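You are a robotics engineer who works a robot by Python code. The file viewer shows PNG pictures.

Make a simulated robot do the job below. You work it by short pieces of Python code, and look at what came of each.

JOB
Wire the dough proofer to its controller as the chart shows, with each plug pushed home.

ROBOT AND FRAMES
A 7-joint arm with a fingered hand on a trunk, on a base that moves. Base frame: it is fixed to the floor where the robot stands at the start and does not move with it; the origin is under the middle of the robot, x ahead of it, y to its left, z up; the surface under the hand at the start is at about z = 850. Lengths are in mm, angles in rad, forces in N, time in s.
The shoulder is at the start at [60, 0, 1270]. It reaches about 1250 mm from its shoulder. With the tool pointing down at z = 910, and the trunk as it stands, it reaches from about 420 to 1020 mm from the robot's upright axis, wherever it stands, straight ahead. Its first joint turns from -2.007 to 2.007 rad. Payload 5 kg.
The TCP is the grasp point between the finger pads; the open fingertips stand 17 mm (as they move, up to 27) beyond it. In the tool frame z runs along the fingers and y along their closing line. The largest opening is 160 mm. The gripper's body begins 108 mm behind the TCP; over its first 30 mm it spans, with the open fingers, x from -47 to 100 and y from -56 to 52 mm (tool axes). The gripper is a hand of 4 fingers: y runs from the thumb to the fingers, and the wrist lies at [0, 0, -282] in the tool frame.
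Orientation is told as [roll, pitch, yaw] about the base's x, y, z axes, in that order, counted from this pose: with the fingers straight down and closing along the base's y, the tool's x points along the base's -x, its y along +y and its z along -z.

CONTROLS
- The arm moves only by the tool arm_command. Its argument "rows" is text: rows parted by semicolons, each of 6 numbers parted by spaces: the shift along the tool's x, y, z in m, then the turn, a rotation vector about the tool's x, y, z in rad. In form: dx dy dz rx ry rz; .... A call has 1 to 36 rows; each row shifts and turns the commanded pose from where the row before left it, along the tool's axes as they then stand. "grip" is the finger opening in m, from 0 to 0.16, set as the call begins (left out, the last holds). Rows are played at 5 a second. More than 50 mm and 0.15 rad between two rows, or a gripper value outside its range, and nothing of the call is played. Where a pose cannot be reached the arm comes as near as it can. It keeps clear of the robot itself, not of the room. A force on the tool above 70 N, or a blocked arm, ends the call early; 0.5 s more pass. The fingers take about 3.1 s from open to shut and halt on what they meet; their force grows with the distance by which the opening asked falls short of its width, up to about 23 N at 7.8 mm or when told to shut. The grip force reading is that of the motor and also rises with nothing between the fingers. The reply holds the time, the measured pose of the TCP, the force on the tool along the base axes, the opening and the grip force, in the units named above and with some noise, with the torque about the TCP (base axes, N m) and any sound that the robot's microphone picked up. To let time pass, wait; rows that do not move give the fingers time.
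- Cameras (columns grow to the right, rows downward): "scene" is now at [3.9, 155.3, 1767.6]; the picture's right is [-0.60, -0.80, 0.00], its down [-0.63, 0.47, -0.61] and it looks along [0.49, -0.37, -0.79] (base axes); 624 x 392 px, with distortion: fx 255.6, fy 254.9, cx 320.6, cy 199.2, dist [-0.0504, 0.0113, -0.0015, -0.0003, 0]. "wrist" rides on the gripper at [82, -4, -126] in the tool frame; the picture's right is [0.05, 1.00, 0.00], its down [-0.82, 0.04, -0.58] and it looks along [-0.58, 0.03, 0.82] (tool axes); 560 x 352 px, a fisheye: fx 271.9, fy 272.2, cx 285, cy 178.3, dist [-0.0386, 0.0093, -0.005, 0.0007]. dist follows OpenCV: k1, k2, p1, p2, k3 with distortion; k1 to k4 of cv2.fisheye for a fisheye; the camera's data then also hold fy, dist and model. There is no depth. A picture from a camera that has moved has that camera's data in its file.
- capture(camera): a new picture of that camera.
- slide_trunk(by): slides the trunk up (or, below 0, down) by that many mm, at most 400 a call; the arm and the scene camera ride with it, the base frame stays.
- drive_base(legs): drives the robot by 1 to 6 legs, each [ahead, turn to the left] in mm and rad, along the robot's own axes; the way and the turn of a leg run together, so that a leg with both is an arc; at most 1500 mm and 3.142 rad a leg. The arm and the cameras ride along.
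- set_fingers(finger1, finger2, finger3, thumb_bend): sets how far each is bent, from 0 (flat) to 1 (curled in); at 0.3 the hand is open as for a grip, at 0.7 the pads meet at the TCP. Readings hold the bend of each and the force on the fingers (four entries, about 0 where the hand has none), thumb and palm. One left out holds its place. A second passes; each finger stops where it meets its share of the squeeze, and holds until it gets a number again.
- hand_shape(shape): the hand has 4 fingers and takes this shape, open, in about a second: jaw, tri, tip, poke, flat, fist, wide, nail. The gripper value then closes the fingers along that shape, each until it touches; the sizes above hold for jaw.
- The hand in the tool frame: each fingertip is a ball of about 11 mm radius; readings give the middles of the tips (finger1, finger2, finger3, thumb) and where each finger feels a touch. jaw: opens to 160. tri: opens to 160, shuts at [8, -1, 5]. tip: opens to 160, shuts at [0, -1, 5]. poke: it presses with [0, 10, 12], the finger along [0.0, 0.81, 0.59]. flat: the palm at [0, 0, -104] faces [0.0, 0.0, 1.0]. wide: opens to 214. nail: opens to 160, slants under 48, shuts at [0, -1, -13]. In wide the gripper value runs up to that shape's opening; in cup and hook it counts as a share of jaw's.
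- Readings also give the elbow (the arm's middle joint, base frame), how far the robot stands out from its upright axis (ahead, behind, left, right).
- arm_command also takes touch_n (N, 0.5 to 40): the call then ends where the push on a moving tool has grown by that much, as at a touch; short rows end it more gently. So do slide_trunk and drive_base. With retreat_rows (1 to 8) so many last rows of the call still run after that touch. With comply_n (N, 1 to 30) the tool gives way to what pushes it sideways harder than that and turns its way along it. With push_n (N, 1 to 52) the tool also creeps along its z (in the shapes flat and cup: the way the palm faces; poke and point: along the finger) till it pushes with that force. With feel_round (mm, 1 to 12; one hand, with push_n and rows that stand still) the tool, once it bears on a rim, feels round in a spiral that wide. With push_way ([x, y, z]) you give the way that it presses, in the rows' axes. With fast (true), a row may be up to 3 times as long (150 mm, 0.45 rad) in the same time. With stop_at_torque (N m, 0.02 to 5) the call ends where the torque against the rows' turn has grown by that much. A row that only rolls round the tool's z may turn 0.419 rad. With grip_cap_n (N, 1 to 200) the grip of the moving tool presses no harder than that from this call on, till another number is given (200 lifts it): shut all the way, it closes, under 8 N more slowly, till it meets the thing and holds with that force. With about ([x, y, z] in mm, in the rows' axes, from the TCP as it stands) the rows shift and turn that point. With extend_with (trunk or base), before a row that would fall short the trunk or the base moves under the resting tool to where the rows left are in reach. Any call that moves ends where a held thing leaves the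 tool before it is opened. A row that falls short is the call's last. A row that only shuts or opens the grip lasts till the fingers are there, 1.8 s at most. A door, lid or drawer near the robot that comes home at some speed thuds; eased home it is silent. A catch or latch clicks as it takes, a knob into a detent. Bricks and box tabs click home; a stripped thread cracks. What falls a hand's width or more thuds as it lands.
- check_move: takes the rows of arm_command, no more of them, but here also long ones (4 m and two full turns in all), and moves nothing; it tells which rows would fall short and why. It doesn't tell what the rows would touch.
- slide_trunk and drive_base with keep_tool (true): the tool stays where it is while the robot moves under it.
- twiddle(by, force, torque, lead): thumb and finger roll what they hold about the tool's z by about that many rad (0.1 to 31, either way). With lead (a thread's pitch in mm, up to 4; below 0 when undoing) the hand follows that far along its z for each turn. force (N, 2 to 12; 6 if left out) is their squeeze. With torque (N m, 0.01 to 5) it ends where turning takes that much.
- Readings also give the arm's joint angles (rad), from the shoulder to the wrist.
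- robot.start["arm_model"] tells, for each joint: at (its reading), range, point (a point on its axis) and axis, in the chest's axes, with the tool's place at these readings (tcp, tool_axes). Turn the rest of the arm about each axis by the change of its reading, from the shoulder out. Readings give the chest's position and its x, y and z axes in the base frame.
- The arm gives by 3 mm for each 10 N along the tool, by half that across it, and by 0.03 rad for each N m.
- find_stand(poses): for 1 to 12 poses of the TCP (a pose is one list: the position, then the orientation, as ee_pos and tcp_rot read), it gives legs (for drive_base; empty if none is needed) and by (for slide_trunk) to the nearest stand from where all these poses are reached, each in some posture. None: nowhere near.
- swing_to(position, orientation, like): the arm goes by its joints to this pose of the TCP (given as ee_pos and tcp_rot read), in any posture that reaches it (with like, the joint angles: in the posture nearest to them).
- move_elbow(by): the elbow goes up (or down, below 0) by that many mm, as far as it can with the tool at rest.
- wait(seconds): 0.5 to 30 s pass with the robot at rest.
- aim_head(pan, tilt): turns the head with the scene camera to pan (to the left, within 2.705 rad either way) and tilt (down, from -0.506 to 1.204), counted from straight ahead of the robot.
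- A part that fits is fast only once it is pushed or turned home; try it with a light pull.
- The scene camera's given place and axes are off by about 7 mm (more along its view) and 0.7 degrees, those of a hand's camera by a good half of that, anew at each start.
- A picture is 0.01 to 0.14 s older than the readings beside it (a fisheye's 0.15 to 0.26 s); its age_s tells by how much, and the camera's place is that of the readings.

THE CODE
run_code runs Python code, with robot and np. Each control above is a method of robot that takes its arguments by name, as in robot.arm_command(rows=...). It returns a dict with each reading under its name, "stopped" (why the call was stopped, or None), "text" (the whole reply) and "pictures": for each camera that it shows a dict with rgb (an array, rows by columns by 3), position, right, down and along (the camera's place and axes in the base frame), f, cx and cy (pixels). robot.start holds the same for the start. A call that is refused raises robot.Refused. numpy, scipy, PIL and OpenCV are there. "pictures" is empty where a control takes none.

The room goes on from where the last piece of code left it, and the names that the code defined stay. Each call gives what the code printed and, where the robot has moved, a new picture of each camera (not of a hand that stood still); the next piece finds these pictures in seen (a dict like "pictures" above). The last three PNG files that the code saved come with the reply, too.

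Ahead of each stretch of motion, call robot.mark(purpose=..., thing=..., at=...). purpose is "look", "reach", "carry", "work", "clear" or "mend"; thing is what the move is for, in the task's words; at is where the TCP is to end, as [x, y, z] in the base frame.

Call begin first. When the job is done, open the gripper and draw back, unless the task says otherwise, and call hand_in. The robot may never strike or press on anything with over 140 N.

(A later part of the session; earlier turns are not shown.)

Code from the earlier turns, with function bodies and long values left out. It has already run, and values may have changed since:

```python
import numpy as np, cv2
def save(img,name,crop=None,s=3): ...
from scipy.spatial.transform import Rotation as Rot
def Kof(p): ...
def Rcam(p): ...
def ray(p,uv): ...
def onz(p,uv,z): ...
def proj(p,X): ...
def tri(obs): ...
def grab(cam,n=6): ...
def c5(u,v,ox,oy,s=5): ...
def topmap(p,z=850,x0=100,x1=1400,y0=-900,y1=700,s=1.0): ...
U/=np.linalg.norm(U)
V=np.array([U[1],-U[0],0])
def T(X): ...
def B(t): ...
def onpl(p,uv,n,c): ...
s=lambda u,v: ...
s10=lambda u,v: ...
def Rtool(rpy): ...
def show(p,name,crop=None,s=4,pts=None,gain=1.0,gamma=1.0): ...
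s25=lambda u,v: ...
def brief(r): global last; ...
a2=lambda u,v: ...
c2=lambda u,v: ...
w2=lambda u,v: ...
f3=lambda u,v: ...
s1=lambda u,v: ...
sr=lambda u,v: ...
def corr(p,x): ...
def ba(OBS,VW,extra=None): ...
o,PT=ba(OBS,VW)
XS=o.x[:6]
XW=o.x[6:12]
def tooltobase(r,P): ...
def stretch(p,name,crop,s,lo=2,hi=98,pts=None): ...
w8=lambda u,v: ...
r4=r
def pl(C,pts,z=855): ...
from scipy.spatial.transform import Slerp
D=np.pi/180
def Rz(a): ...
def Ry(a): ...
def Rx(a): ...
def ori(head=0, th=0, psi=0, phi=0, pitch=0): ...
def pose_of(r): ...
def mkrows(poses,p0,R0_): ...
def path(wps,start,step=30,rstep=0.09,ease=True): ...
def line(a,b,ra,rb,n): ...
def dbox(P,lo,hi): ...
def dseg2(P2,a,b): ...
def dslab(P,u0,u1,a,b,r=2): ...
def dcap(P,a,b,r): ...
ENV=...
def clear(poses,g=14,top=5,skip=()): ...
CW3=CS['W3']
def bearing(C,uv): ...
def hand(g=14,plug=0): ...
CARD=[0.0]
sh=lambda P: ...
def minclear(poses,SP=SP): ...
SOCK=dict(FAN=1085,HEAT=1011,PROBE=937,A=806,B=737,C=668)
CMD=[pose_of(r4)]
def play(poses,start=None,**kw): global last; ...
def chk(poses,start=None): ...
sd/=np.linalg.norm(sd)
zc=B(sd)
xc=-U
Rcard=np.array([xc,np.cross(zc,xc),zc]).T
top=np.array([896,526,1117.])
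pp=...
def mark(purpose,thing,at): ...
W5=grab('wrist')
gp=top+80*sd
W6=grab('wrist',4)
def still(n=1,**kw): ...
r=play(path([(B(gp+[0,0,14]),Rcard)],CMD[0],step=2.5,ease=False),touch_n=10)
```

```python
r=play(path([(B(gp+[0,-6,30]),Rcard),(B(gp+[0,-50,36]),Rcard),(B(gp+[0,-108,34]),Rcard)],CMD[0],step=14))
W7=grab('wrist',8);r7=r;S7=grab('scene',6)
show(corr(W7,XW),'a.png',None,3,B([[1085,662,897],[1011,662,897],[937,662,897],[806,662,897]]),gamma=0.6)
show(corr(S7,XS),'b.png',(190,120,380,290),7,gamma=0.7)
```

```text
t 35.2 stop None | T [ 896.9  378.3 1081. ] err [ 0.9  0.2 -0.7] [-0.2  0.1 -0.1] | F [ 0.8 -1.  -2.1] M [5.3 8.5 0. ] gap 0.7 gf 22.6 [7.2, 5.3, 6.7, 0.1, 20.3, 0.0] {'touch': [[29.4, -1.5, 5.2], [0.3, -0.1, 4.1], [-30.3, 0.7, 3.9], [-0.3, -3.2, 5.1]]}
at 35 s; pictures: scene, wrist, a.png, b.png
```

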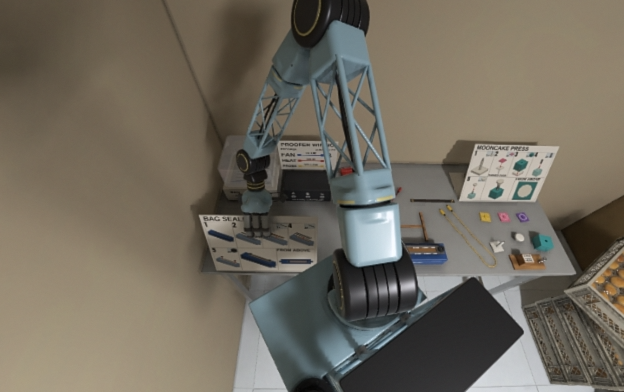

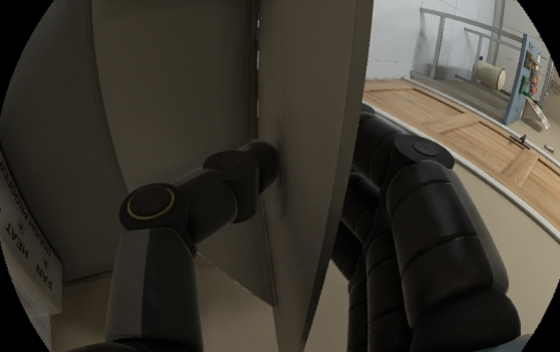

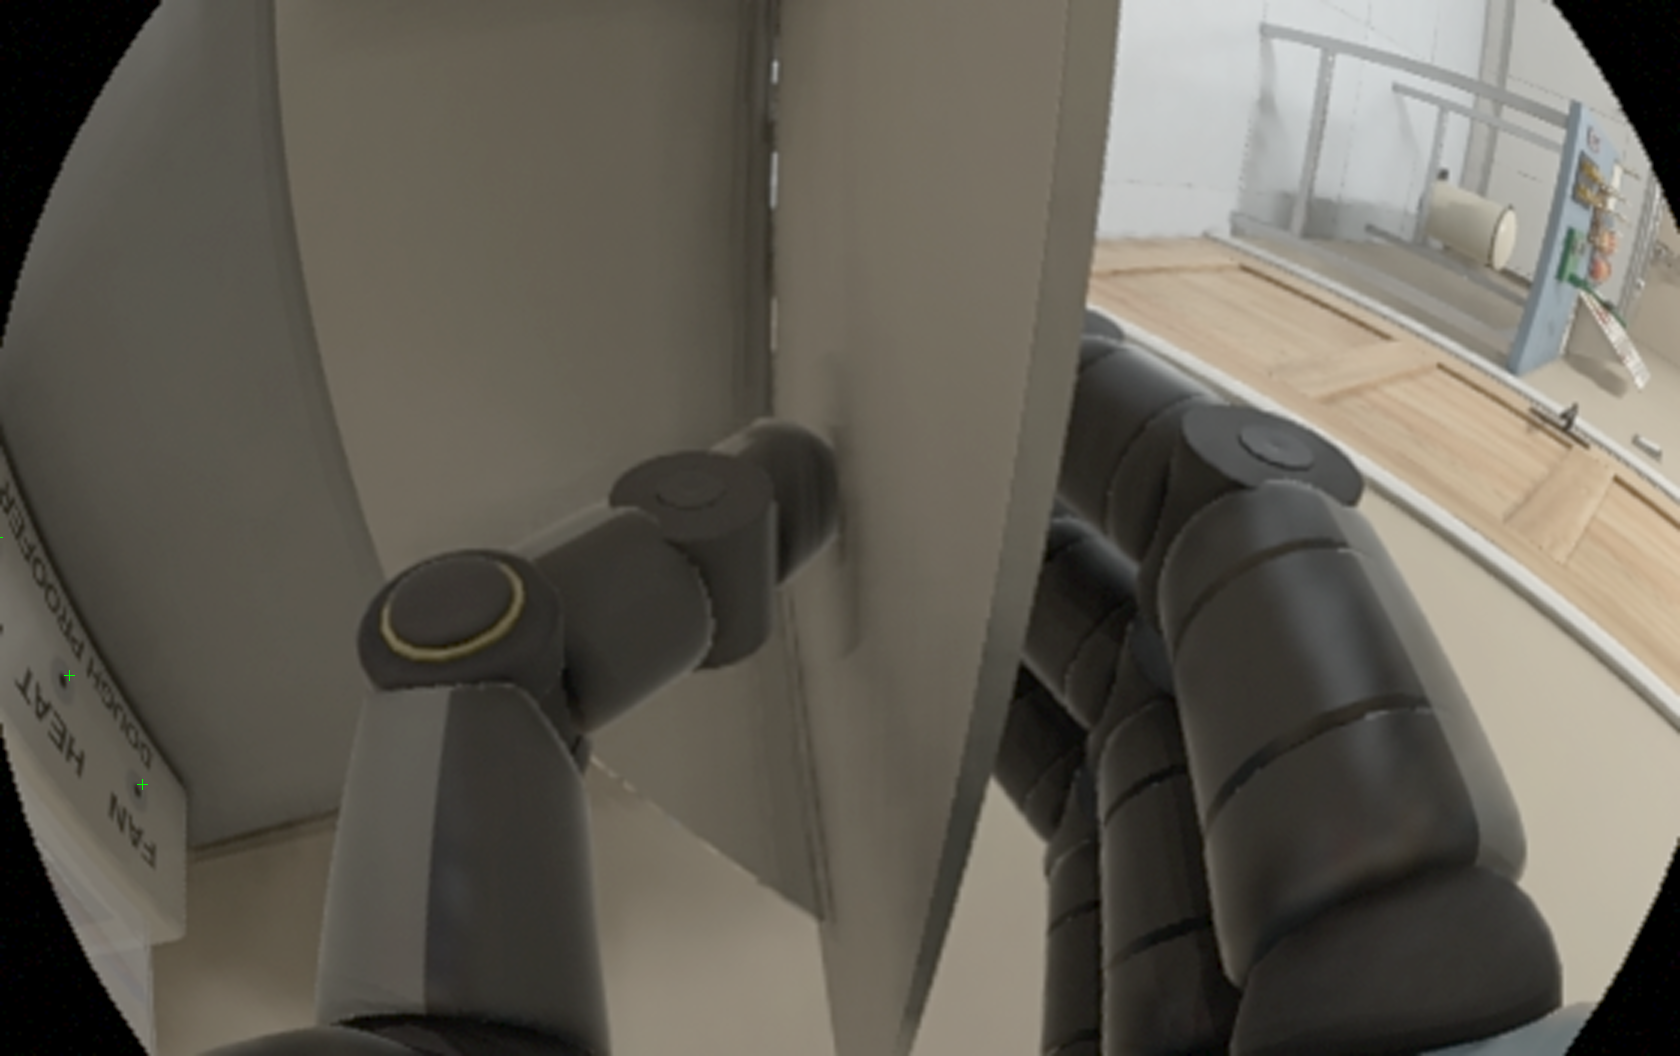

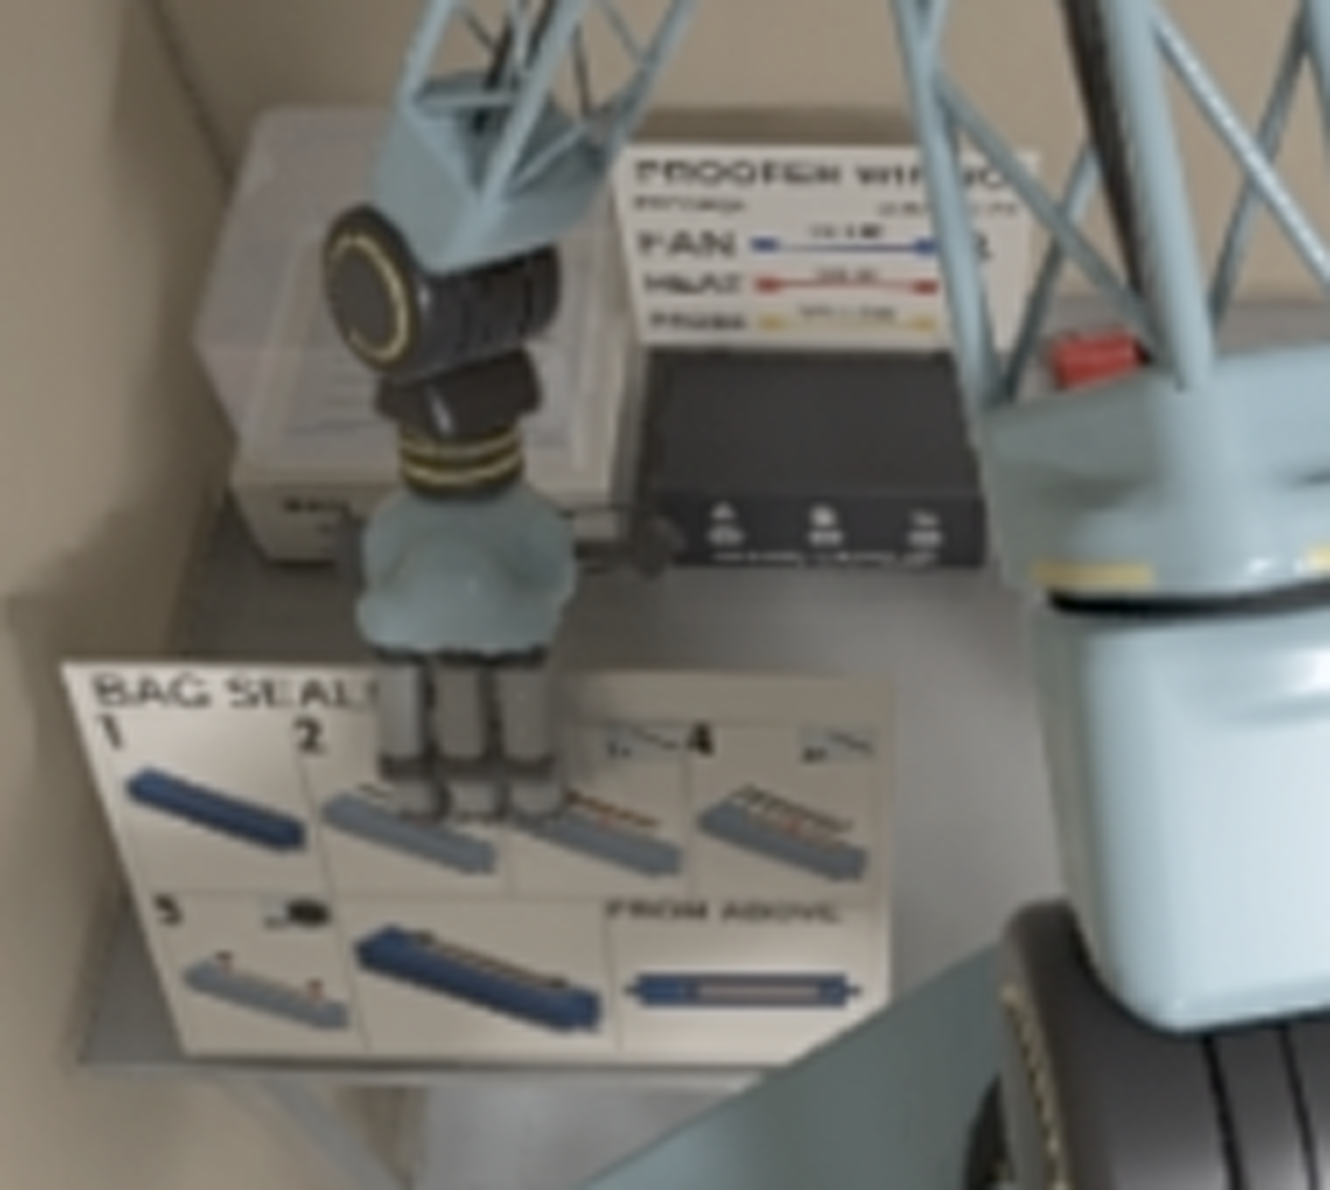

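```python
r=play(path([(B(gp+[0,-107,13]),Rcard),(B(gp+[0,-94,6]),Rcard),(B(gp+[0,-80,0.5]),Rcard)],CMD[0],step=4.5),touch_n=7)
W8=grab('wrist',6);r8=r;S8=grab('scene',6)
show(corr(W8,XW),'a.png',None,3,B([[1085,662,897],[1011,662,897],[937,662,897],[1107,488,855],[896,488,855],[830,488,855]]),gamma=0.6)
show(corr(S8,XS),'b.png',(190,120,380,290),7,B([[1107,447,1116],[684,447,1117],[1102,298,858]]),gamma=0.7)
```

```text
t 38.3 stop None | T [ 895.4  406.  1047.6] err [-0.6 -0.1 -0.6] [ 0.1 -0.1 -0.2] | F [ 0.7  0.3 -3. ] M [  47.1 -112.6  -70. ] gap 0.6 gf 22.7 [8.8, 5.2, 5.6, 0.0, 20.3, 0.1] {'touch': [[29.8, -1.1, 6.5], [0.0, -0.4, 5.0], [-31.1, -0.5, 4.3], [0.9, -2.7, 4.1]]}
at 38 s; pictures: scene, wrist, a.png, b.png
```

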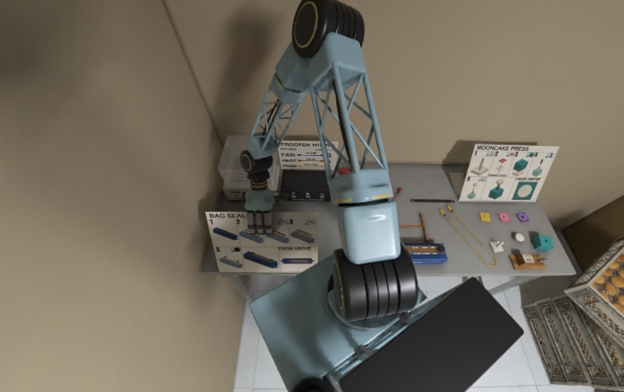

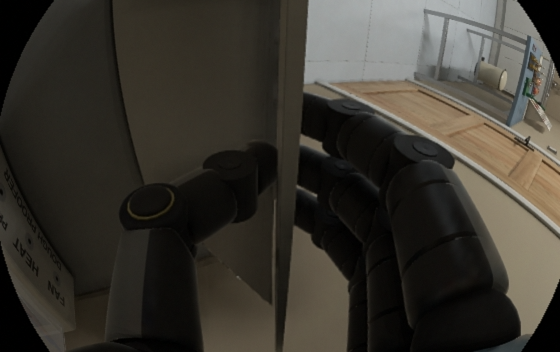

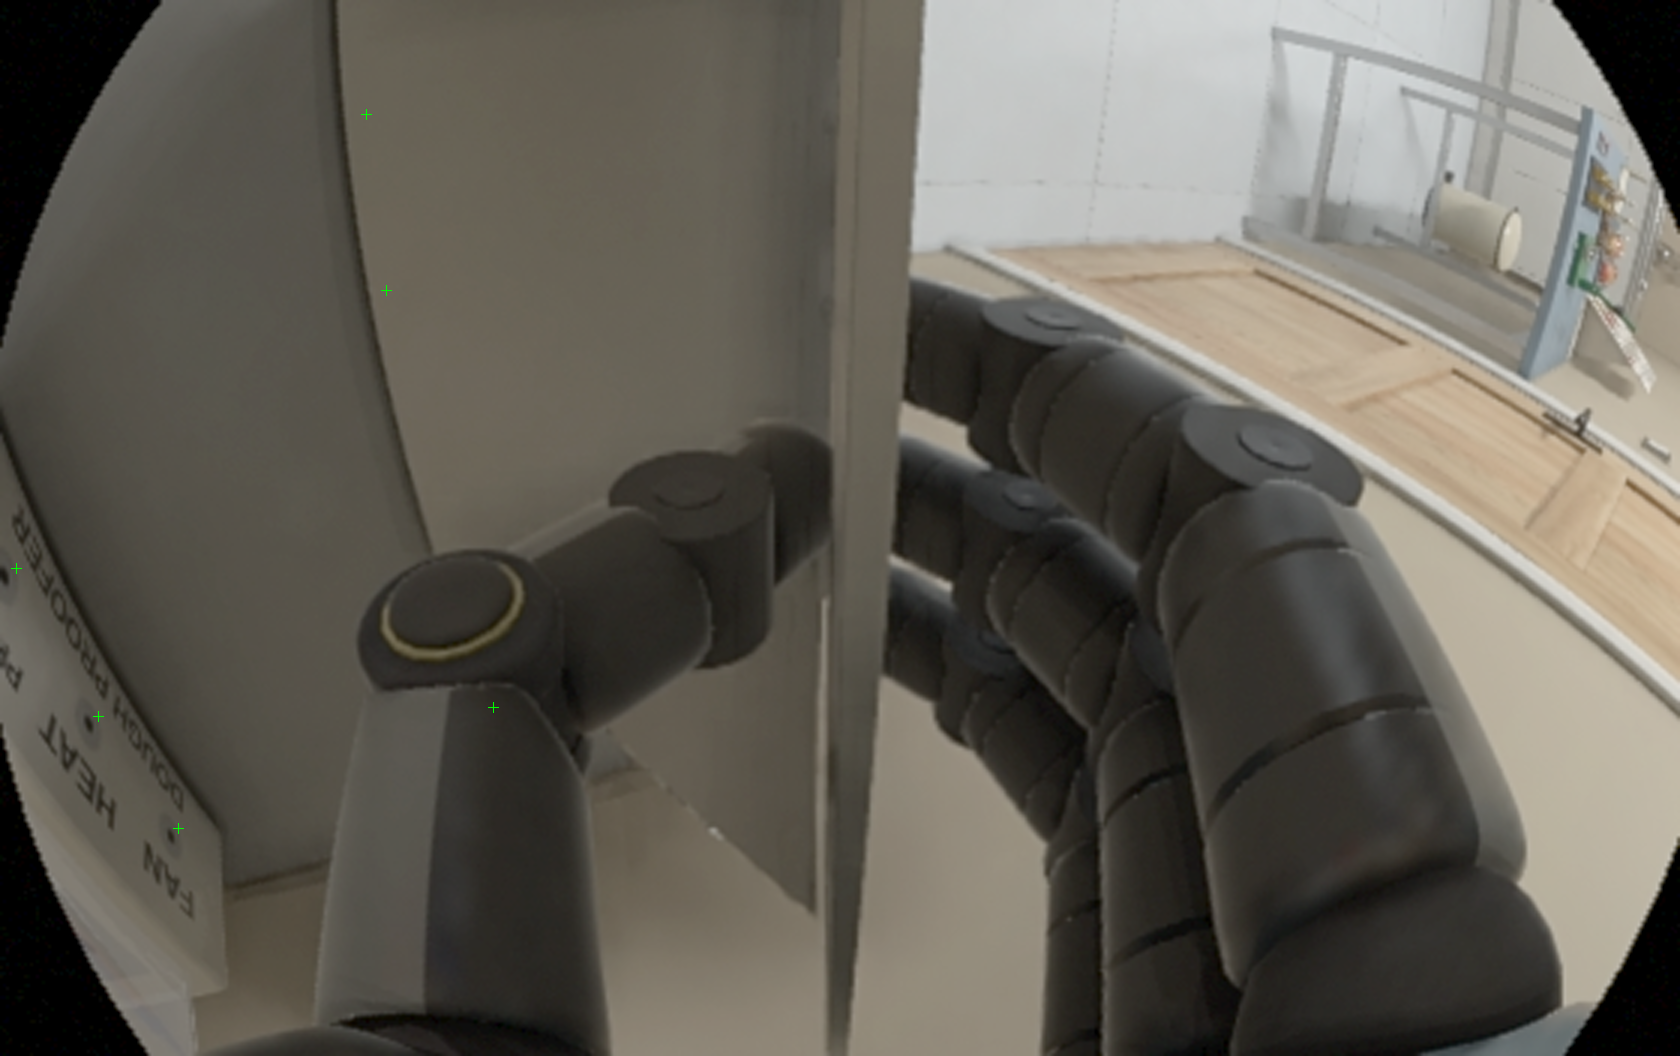

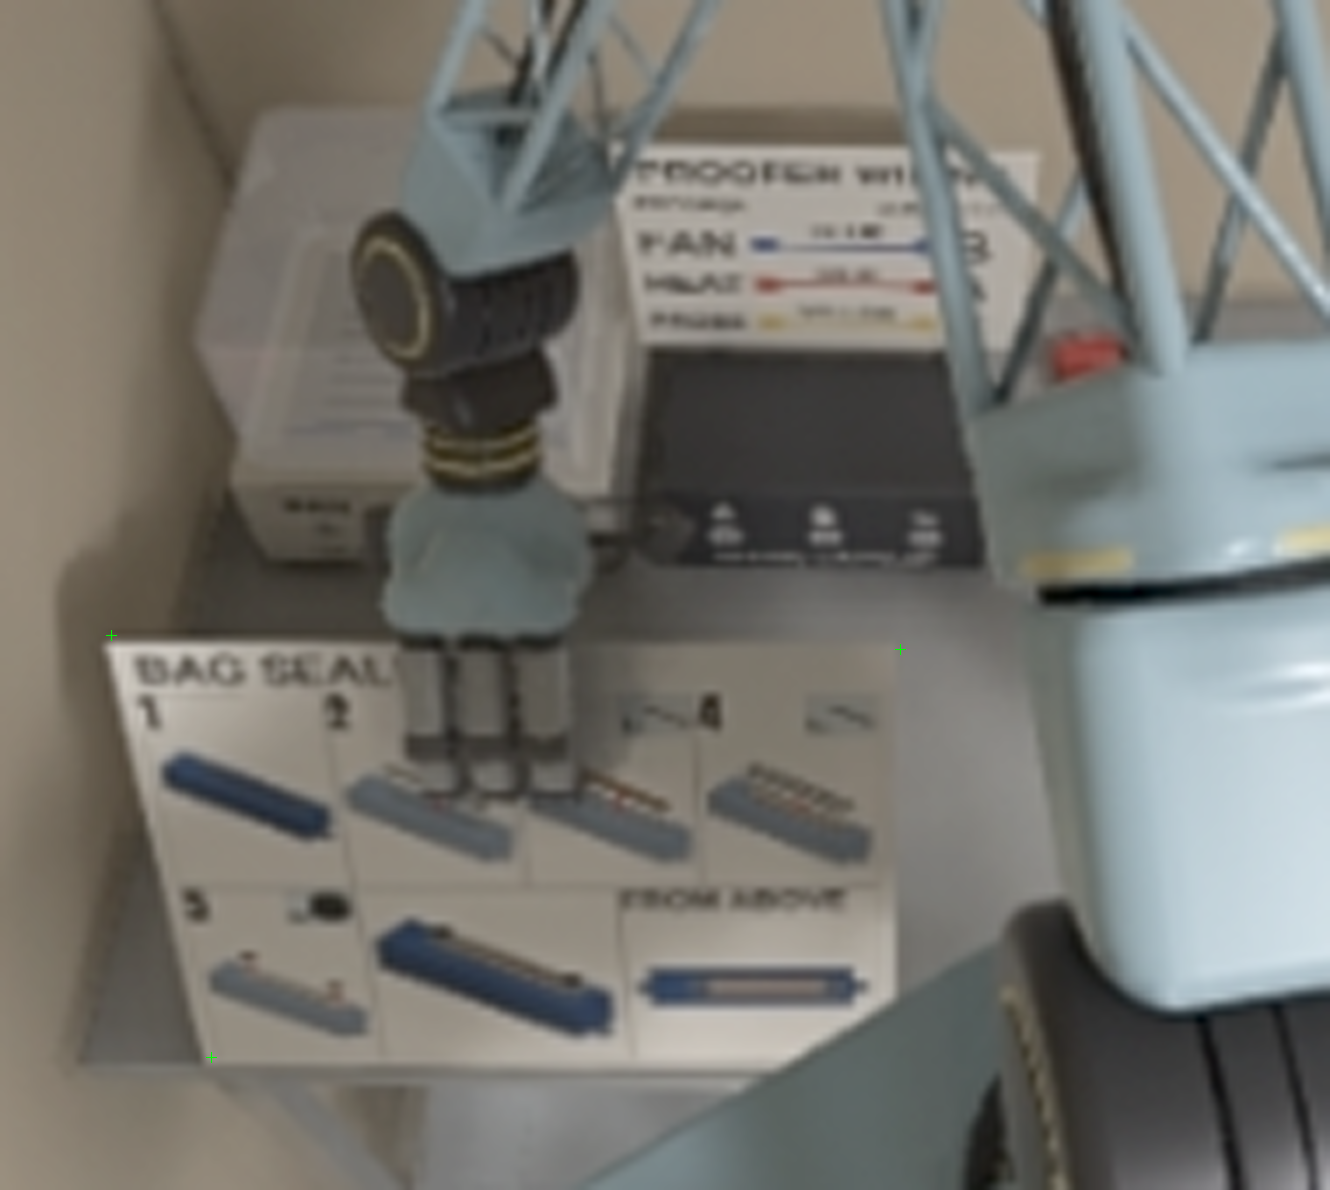

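```python
r=play(path([(B(gp+[0,-80,-3]),Rcard)],CMD[0],step=1.5,ease=False),touch_n=4)
mark('clear','bag sealer card',top+[0,-80,0]-50*sd)
r=still(2,grip=0.045)
r=play(path([(B(top+[0,-80,0]-50*sd),Rcard)],CMD[0],step=28),grip=0.05)
W9=grab('wrist',6);S9=grab('scene',8)
show(corr(S9,XS),'b.png',(190,120,380,290),7,B([[1107,447,1116],[684,447,1117],[1102,298,858]]),gamma=0.7)
show(W7,'a.png',(0,140,110,352),7,gamma=0.6)
show(W6,'c.png',(0,90,130,352),6,gamma=0.6)
```

```text
t 39.3 stop stopped in row 3: the force on the tool changed by as much as was asked; the commanded pose now lies on the row's line, as far along as the tool got | T [ 896.   406.1 1047.9] err [-0.   0.   3.2] [-0.1 -0.1 -0.2] | F [-0.1 -0.3 -1.6] M [  38.7 -107.3  -20. ] gap 0.6 gf 23.2 [8.5, 5.2, 6.0, 0.0, 20.6, 0.0] {'touch': [[30.9, 0.4, 5.7], [0.3, 0.2, 4.8], [-31.0, 0.1, 6.5], [-0.1, -3.0, 4.4]]}
t 41.3 stop None | T [ 896.8  406.8 1047.1] err [ 0.9  0.6 -0.8] [-0.   0.1  0.2] | F [-0.4  0.   0.9] M [-10.7 -16.9   0. ] gap 45.2 gf 0.1 [0.0, 0.0, 0.0, 0.0, 0.0, 0.1] {}
t 43.2 stop None | T [ 893.4  472.3 1160.2] err [-2.6  1.4 -0.1] [-0.2  0.1  0. ] | F [-0.3 -0.3  0.2] M [22.2 -2.2 10. ] gap 49.9 gf 0.1 [0.0, 0.0, 0.0, 0.0, 0.1, 0.0] {}
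at 43 s; pictures: scene, wrist, b.png, a.png, c.png
```

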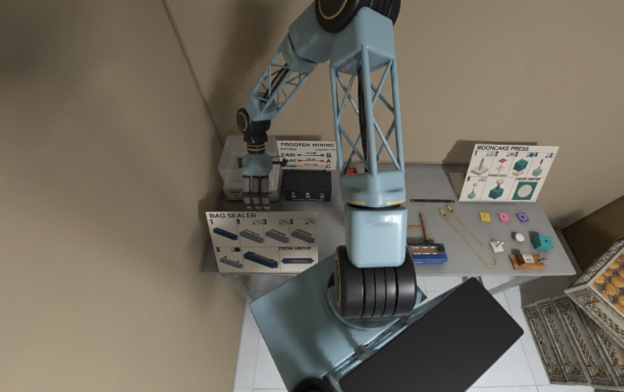

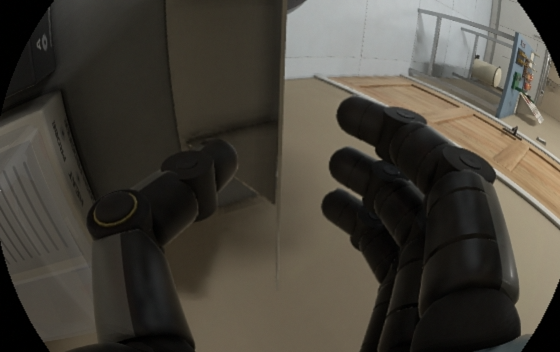

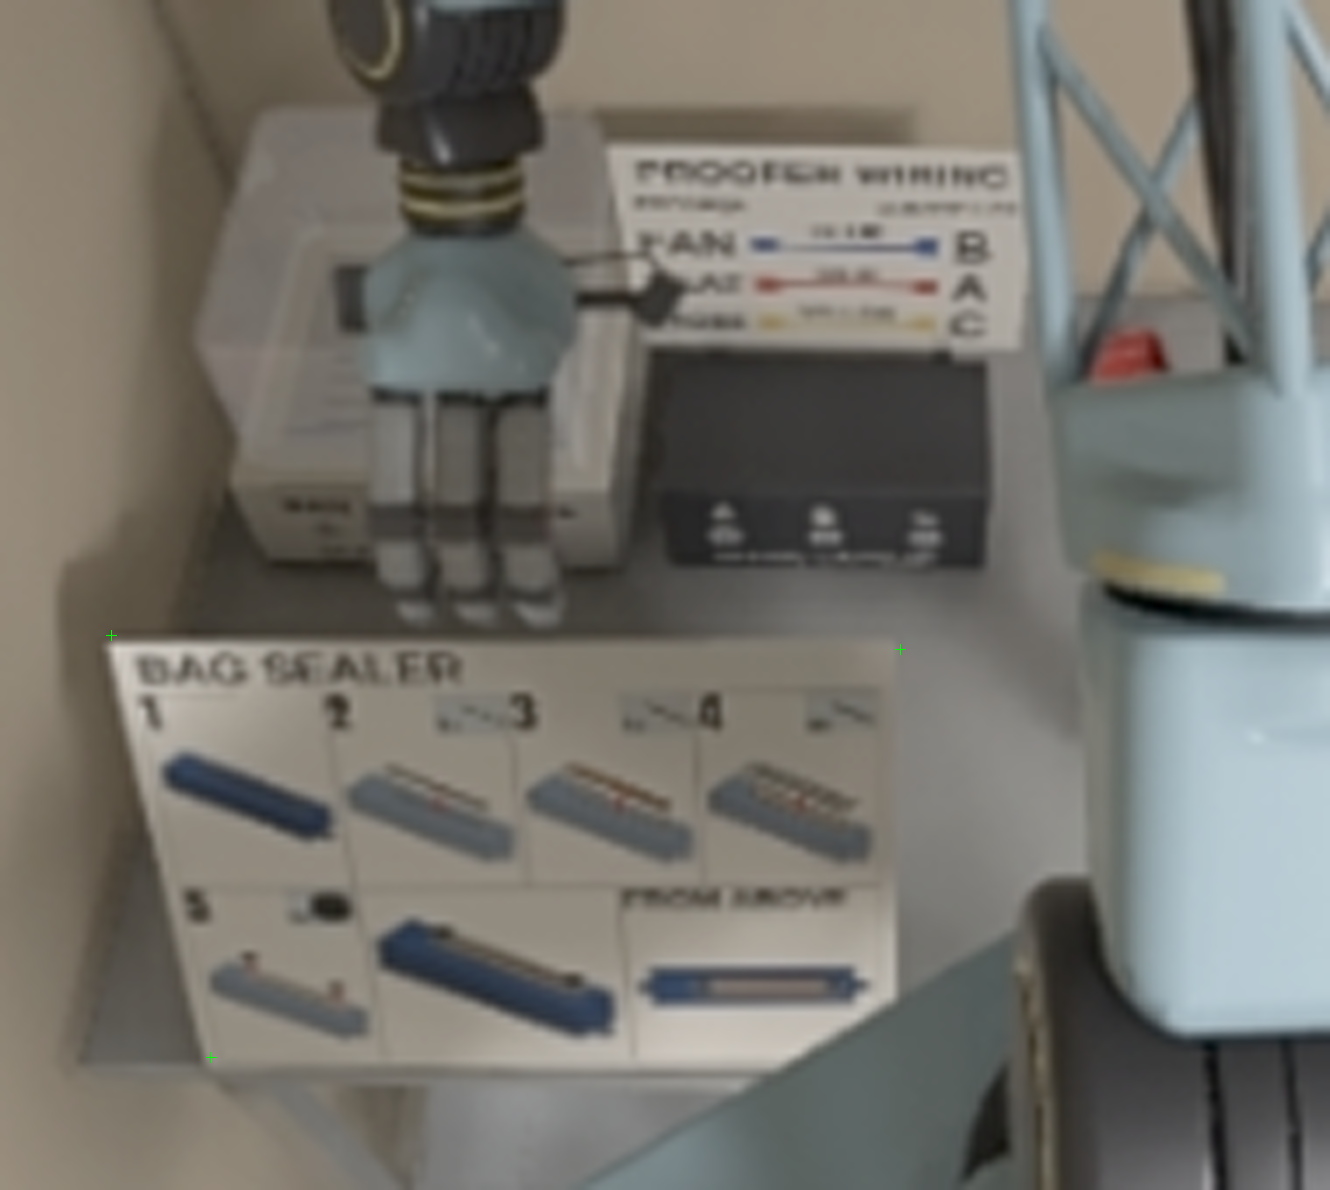

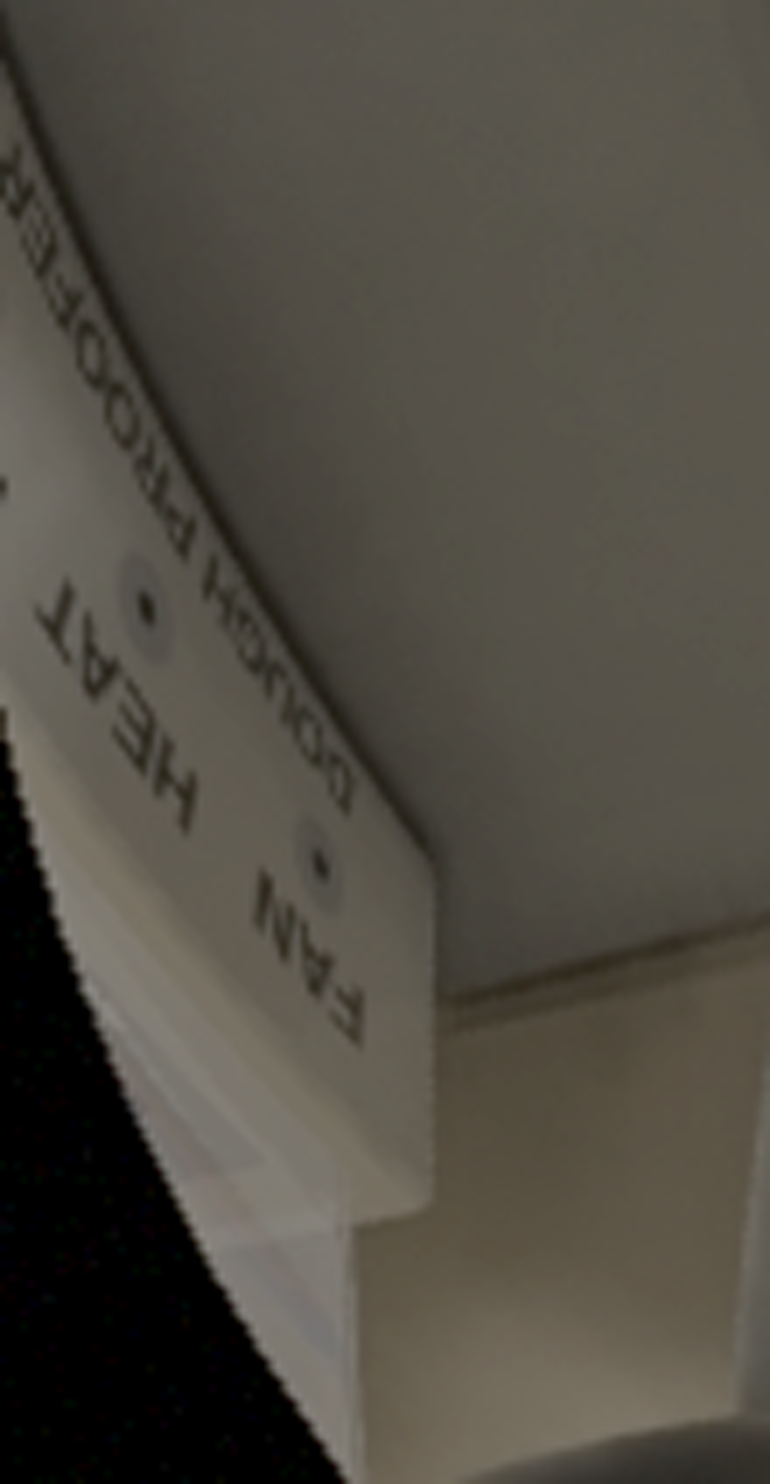

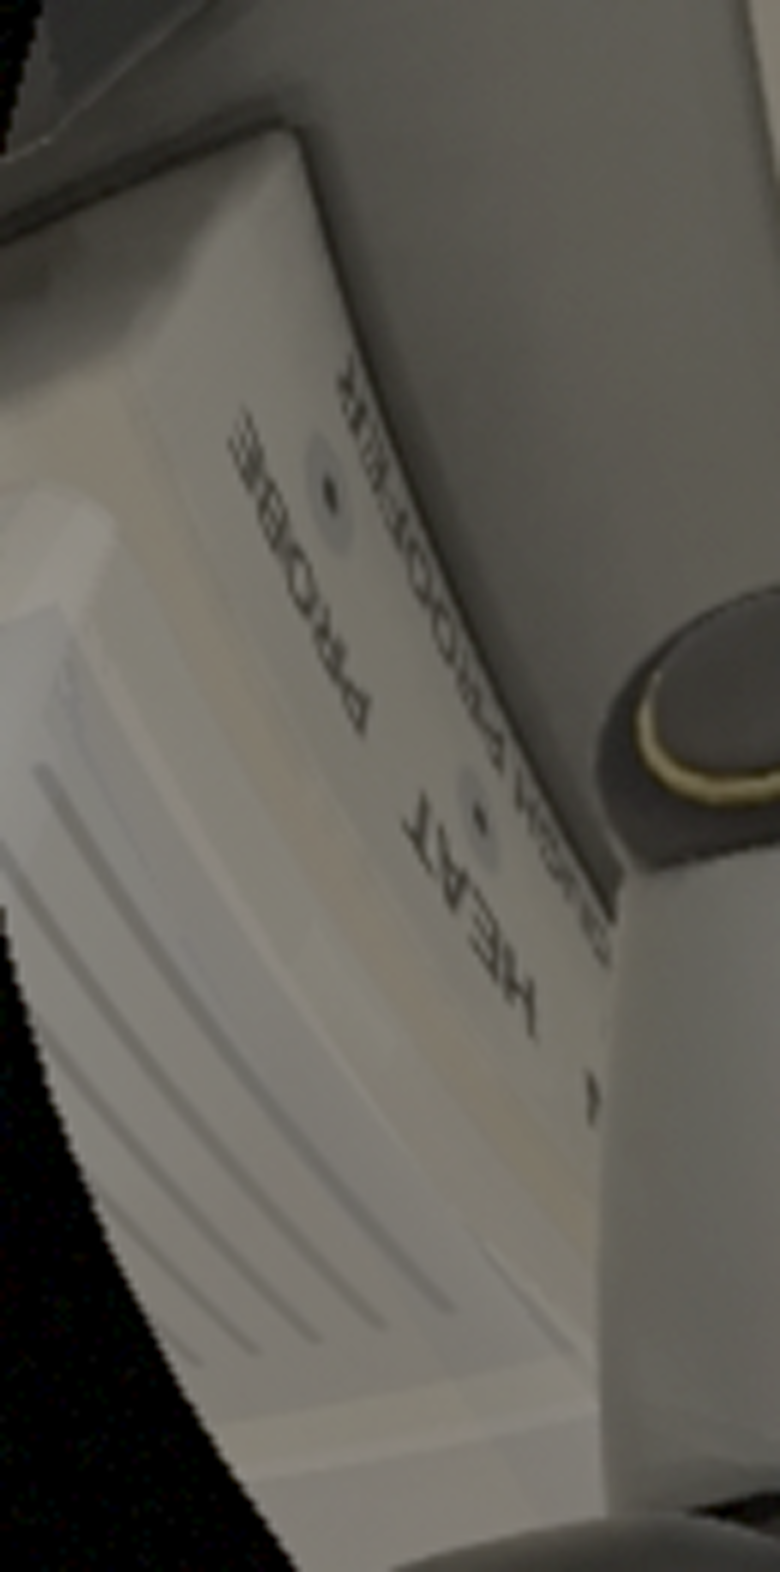

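```python
CARD[0]=80
CW6,CW7=corr(W6,XW),corr(W7,XW)
g7=lambda u,v:c5(u,v,0,140,7);g6=lambda u,v:c5(u,v,0,90,6)
for n,C,uv in [('HEAT',CW7,g7(146,608)),('FAN',CW7,g7(320,865)),('TL',CW7,g7(433,1205)),('BL',CW7,g7(437,865)),('PROBE',CW6,g6(329,495)),('HEAT',CW6,g6(480,820)),('BR',CW6,g6(295,132)),('TR',CW6,g6(115,385))]: print(n,T(onpl(C,uv,V,662)))
print('HEAT tri',T(tri([(CW7,np.array(g7(146,608))),(CW6,np.array(g6(480,820)))])[0]))
print('hood',T(onz(CW7,g7(352,1228),955)),T(onz(CW6,g6(112,515),955)),T(onz(CW6,g6(575,1355),955)))
CMD[0]=pose_of(last)
mark('reach','blue plug',[398,838,868])
Rv=ori(12,14)
pp=path([(B([860,540,1170]),Slerp([0,1],Rot.from_matrix([CMD[0][1],Rv]))(0.4).as_matrix()),(B([770,590,1075]),Rv)],CMD[0],rstep=0.11)
print(len(pp),clear(pp,g=50))
```

```text
HEAT [1007.5  662.   904.4]
FAN [1081.4  662.   904.2]
TL [1132.   662.   957.9]
BL [1131.6  662.   861.2]
PROBE [931.1 662.  906. ]
HEAT [1003.9  662.   905.6]
BR [880.  662.  866.6]
TR [879.7 662.  964.7]
HEAT tri [1009.7  665.2  899.5]
hood [1138.3  691.9  955. ] [900.1 677.  955. ] [1108.1  696.2  955. ]
16 ['f1/card 39@11', 'f2/card 43@0', 'cam/card 46@15', 'th/card 51@0', 'f3/hood 79@15']
at 43 s; pictures: none, as the robot has not moved
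```

```python
r=play(pp,grip=0.05)
r=robot.hand_shape(shape='tip');print(r['finger_gap'],r['fingertips'])
W10=grab('wrist',8);r10=r
show(corr(W10,XW),'a.png',None,3,B([[u_,663,899] for u_ in SOCK.values()]),gamma=0.6)
```

```text
t 47.0 stop None | T [ 772.1  588.3 1073.3] err [ 2.1 -1.7 -1.7] [0.4 0.2 0.3] | F [ 0.4  0.1 -0.7] M [-25.4  16.   20. ] gap 50.1 gf 0.1 [0.0, 0.0, 0.0, 0.1, 0.0, 0.1] {}
159.5 [[30.2, 116.0, -8.0], [-1.3, 88.4, 6.8], [-29.8, 115.7, -7.7], [-0.4, -88.6, 6.5]]
at 48 s; pictures: scene, wrist, a.png
```

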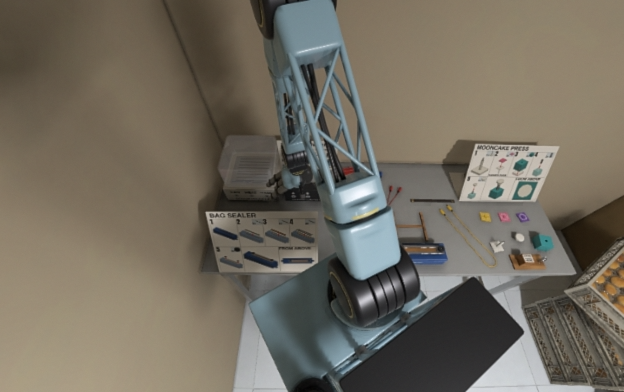

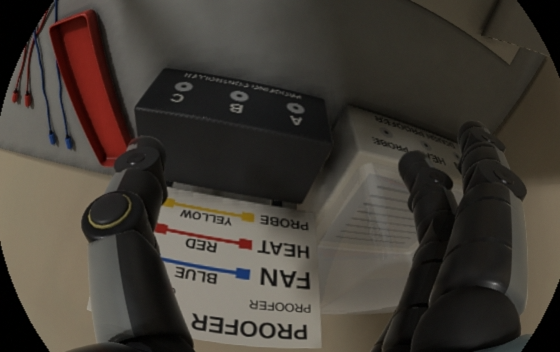

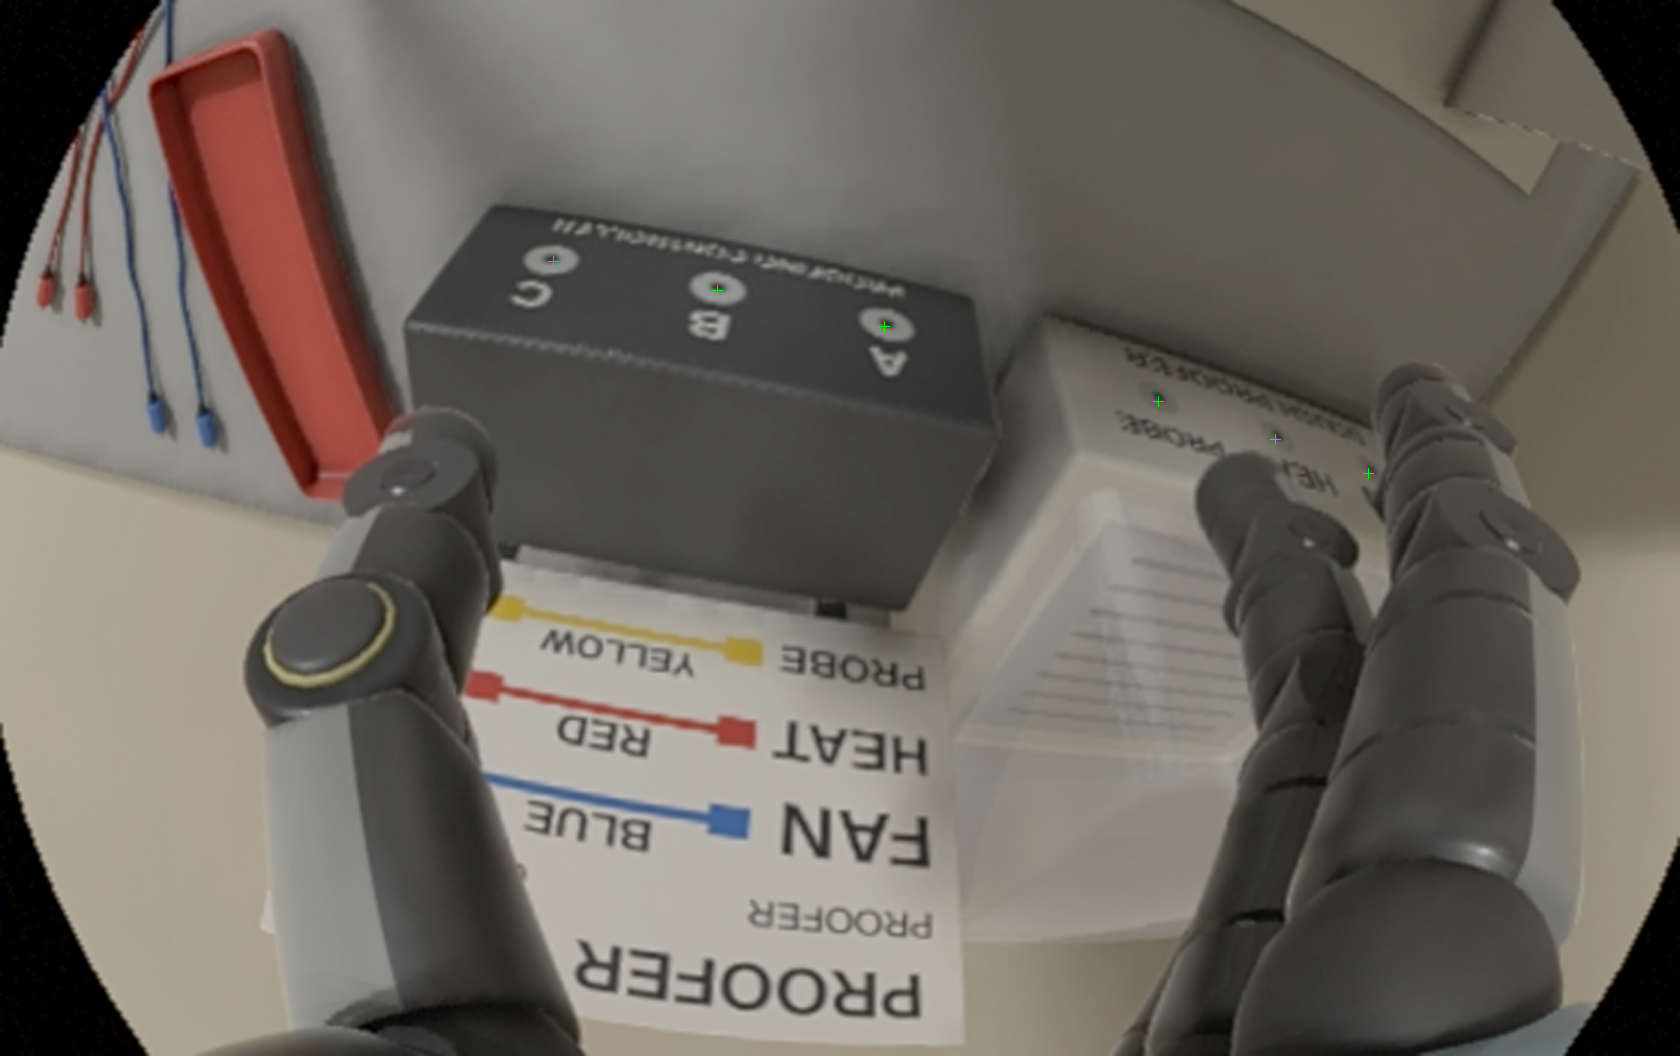

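```python
CW10=corr(W10,XW)
for n,uv in dict(ctrlTFR=(407,323),ctrlTFL=(997,430),ctrlBFR=(495,205),ctrlBFL=(972,297),prfTFR=(1075,452),prfBFR=(1043,317)).items(): print(n,T(onpl(CW10,f3(*uv),V,663.5)))
print('hood corner',T(tri([(CW10,np.array(f3(1108,490))),(CW6,np.array(g6(100,500))),(CW3,np.array(w8(570,290)))])[0]))
print('tray',T(tri([(CW10,np.array(f3(305,494))),(CW3,np.array(f3(487,254)))])[0]),T(onz(CW10,f3(152,85),872)),T(onz(CW10,f3(275,33),872)))
ENV.update(prf=lambda P:dbox(P,(879,663,850),(1135,905,956)),hood=lambda P:dbox(P,(896,680,950),(1125,892,1085)))
for n in ('FAN','HEAT','B'):
    print(n,'rows th 16..32, cols phi 20..50')
    for psi in (0,5):
        print(np.array([[minclear([(B([SOCK[n],663-d,899]),ori(0,th,psi,phi)) for d in (39,22)]) for phi in (0,20,25,30,35,40,45,50)] for th in (12,16,20,24,28,32)]))
```

```text
ctrlTFR [626.4 663.5 952.6]
ctrlTFL [849.5 663.5 948.7]
ctrlBFR [626.2 663.5 857.9]
ctrlBFL [849.6 663.5 855.1]
prfTFR [882.5 663.5 950.3]
prfBFR [886.  663.5 854.8]
hood corner [902.3 680.9 949.1]
tray [489.4 871.5 878.2] [428.7 598.7 872. ] [515.3 576.9 872. ]
FAN rows th 16..32, cols phi 20..50
[[-24.  -14.   -9.2  -3.7   2.7   3.6  -0.4  -0.5]
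 [-24.  -14.7 -10.2  -4.8   1.4   8.3   8.2   7.1]
 [-24.  -15.5 -11.2  -5.9   0.1   6.9   8.9   8.9]
 [-24.  -16.3 -12.1  -7.1  -1.2   5.4   8.6   8.6]
 [-24.  -17.1 -13.1 -13.3 -11.2  -5.7   1.6   8.2]
 [-24.  -29.6 -30.4 -28.4 -23.1 -16.8  -9.7  -2.1]]
[[-25.8 -11.4  -6.3  -0.8   5.4   1.5  -3.7  -4. ]
 [-25.7 -11.6  -7.2  -1.9   4.1   7.9   4.7   4.6]
 [-25.6 -12.4  -8.1  -3.    2.8   7.9   7.9   7.9]
 [-25.4 -13.2  -9.1  -4.2   1.5   7.6   7.6   7.6]
 [-25.3 -14.  -12.8 -12.2  -8.4  -1.6   6.1   7.4]
 [-25.1 -29.8 -29.1 -24.9 -18.9 -12.1  -4.6   3.4]]
HEAT rows th 16..32, cols phi 20..50
[[-14.   -6.9   1.6   1.6   1.6   1.6  -0.4  -0.5]
 [-11.9  -5.2   3.    3.    3.    3.    3.    3. ]
 [-11.   -3.6   4.6   4.6   4.6   4.6   4.6   4.6]
 [-10.7  -2.1   6.2   4.5   4.7   6.3   6.3   6.3]
 [ -8.9 -10.6 -12.7 -13.3 -11.2  -5.7   1.6   8.1]
 [-23.3 -29.6 -30.4 -28.4 -23.1 -16.8  -9.7  -2.1]]
[[ -4.3  -3.    4.6   8.4   8.4   1.5  -3.7  -4. ]
 [ -2.9  -0.8   6.7   8.2   8.2   7.9   4.7   4.6]
 [ -1.4   1.4   7.9   7.9   7.9   7.9   7.9   7.9]
 [  0.3   3.6   5.7   4.7   6.    7.6   7.6   7.6]
 [ -3.3 -11.3 -12.8 -12.2  -8.4  -1.6   6.1   7.4]
 [-22.8 -29.8 -29.1 -24.9 -18.9 -12.1  -4.6   3.4]]
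B rows th 16..32, cols phi 20..50
[[-12.6  -1.9   7.5   9.8   9.8   7.1   1.2   1.1]
 [ -9.9  -0.2   9.1   9.3   9.3   9.3   9.3   9.2]
 [ -9.1   1.4   8.9   8.9   8.9   8.9   8.9   8.9]
 [ -7.1   2.9   8.6   8.6   8.6   8.6   8.6   8.6]
 [ -4.8  -0.7   8.2   8.2   8.2   8.2   8.2   8.2]
 [-23.3 -17.6  -2.6   7.8   7.8   7.8   7.8   7.8]]
[[ -3.2   0.7   8.4   8.4   8.4   5.4  -1.6  -2.2]
 [ -1.3   2.9   8.2   8.2   8.2   8.2   6.    5.9]
 [  0.8   5.1   7.9   7.9   7.9   7.9   7.9   7.9]
 [  3.    7.2   7.6   7.6   7.6   7.6   7.6   7.6]
 [ -3.3   5.5   7.4   7.4   7.4   7.4   7.4   7.4]
 [-22.8  -8.2   7.1   7.1   7.1   7.1   7.1   7.1]]
at 48 s; pictures: none, as the robot has not moved
```

```python
CMD[0]=pose_of(last)
Rg=ori(-3,20,3,8)
g0=B([398,836,869]);pre=g0-55*Rg[:,2]
pp=path([(B([560,640,1050]),ori(3,17,2,4)),(B([420,740,990]),Rg),(pre,Rg)],CMD[0],step=36)
print(len(pp),clear(pp,g=60,top=8))
r=play(pp,grip=0.04);print(r['fingertips'],r['joint angles'])
W11=grab('wrist',8);r11=r
show(corr(W11,XW),'a.png',None,3,[PT['blue1'],PT['blue2']],gamma=0.6)
show(W11,'b.png',(220,40,360,170),10,gamma=0.6)
```

```text
17 ['f2/tray 35@16', 'cam/card 43@2', 'th/table 47@16', 'f3/chart 50@11', 'f1/tray 55@16', 'f2/table 57@16', 'f1/card 66@0', 'cam/lever 71@5']
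t 51.8 stop None | T [389.3 817.4 922.7] err [-1.5  0.5  2.7] [-0.2 -0.3  0. ] | F [-0.9  0.  -0.4] M [-24.5 -20.  -10. ] gap 40.0 gf 0.0 [0.1, 0.1, 0.1, 0.0, 0.0, 0.0] {}
[[29.9, 125.1, -14.8], [-0.5, 29.9, 4.9], [-29.8, 123.9, -14.4], [0.0, -32.9, 4.3]] [1.173, 1.192, 0.33, 1.686, -0.506, 0.031, -1.569]
at 52 s; pictures: scene, wrist, a.png, b.png
```

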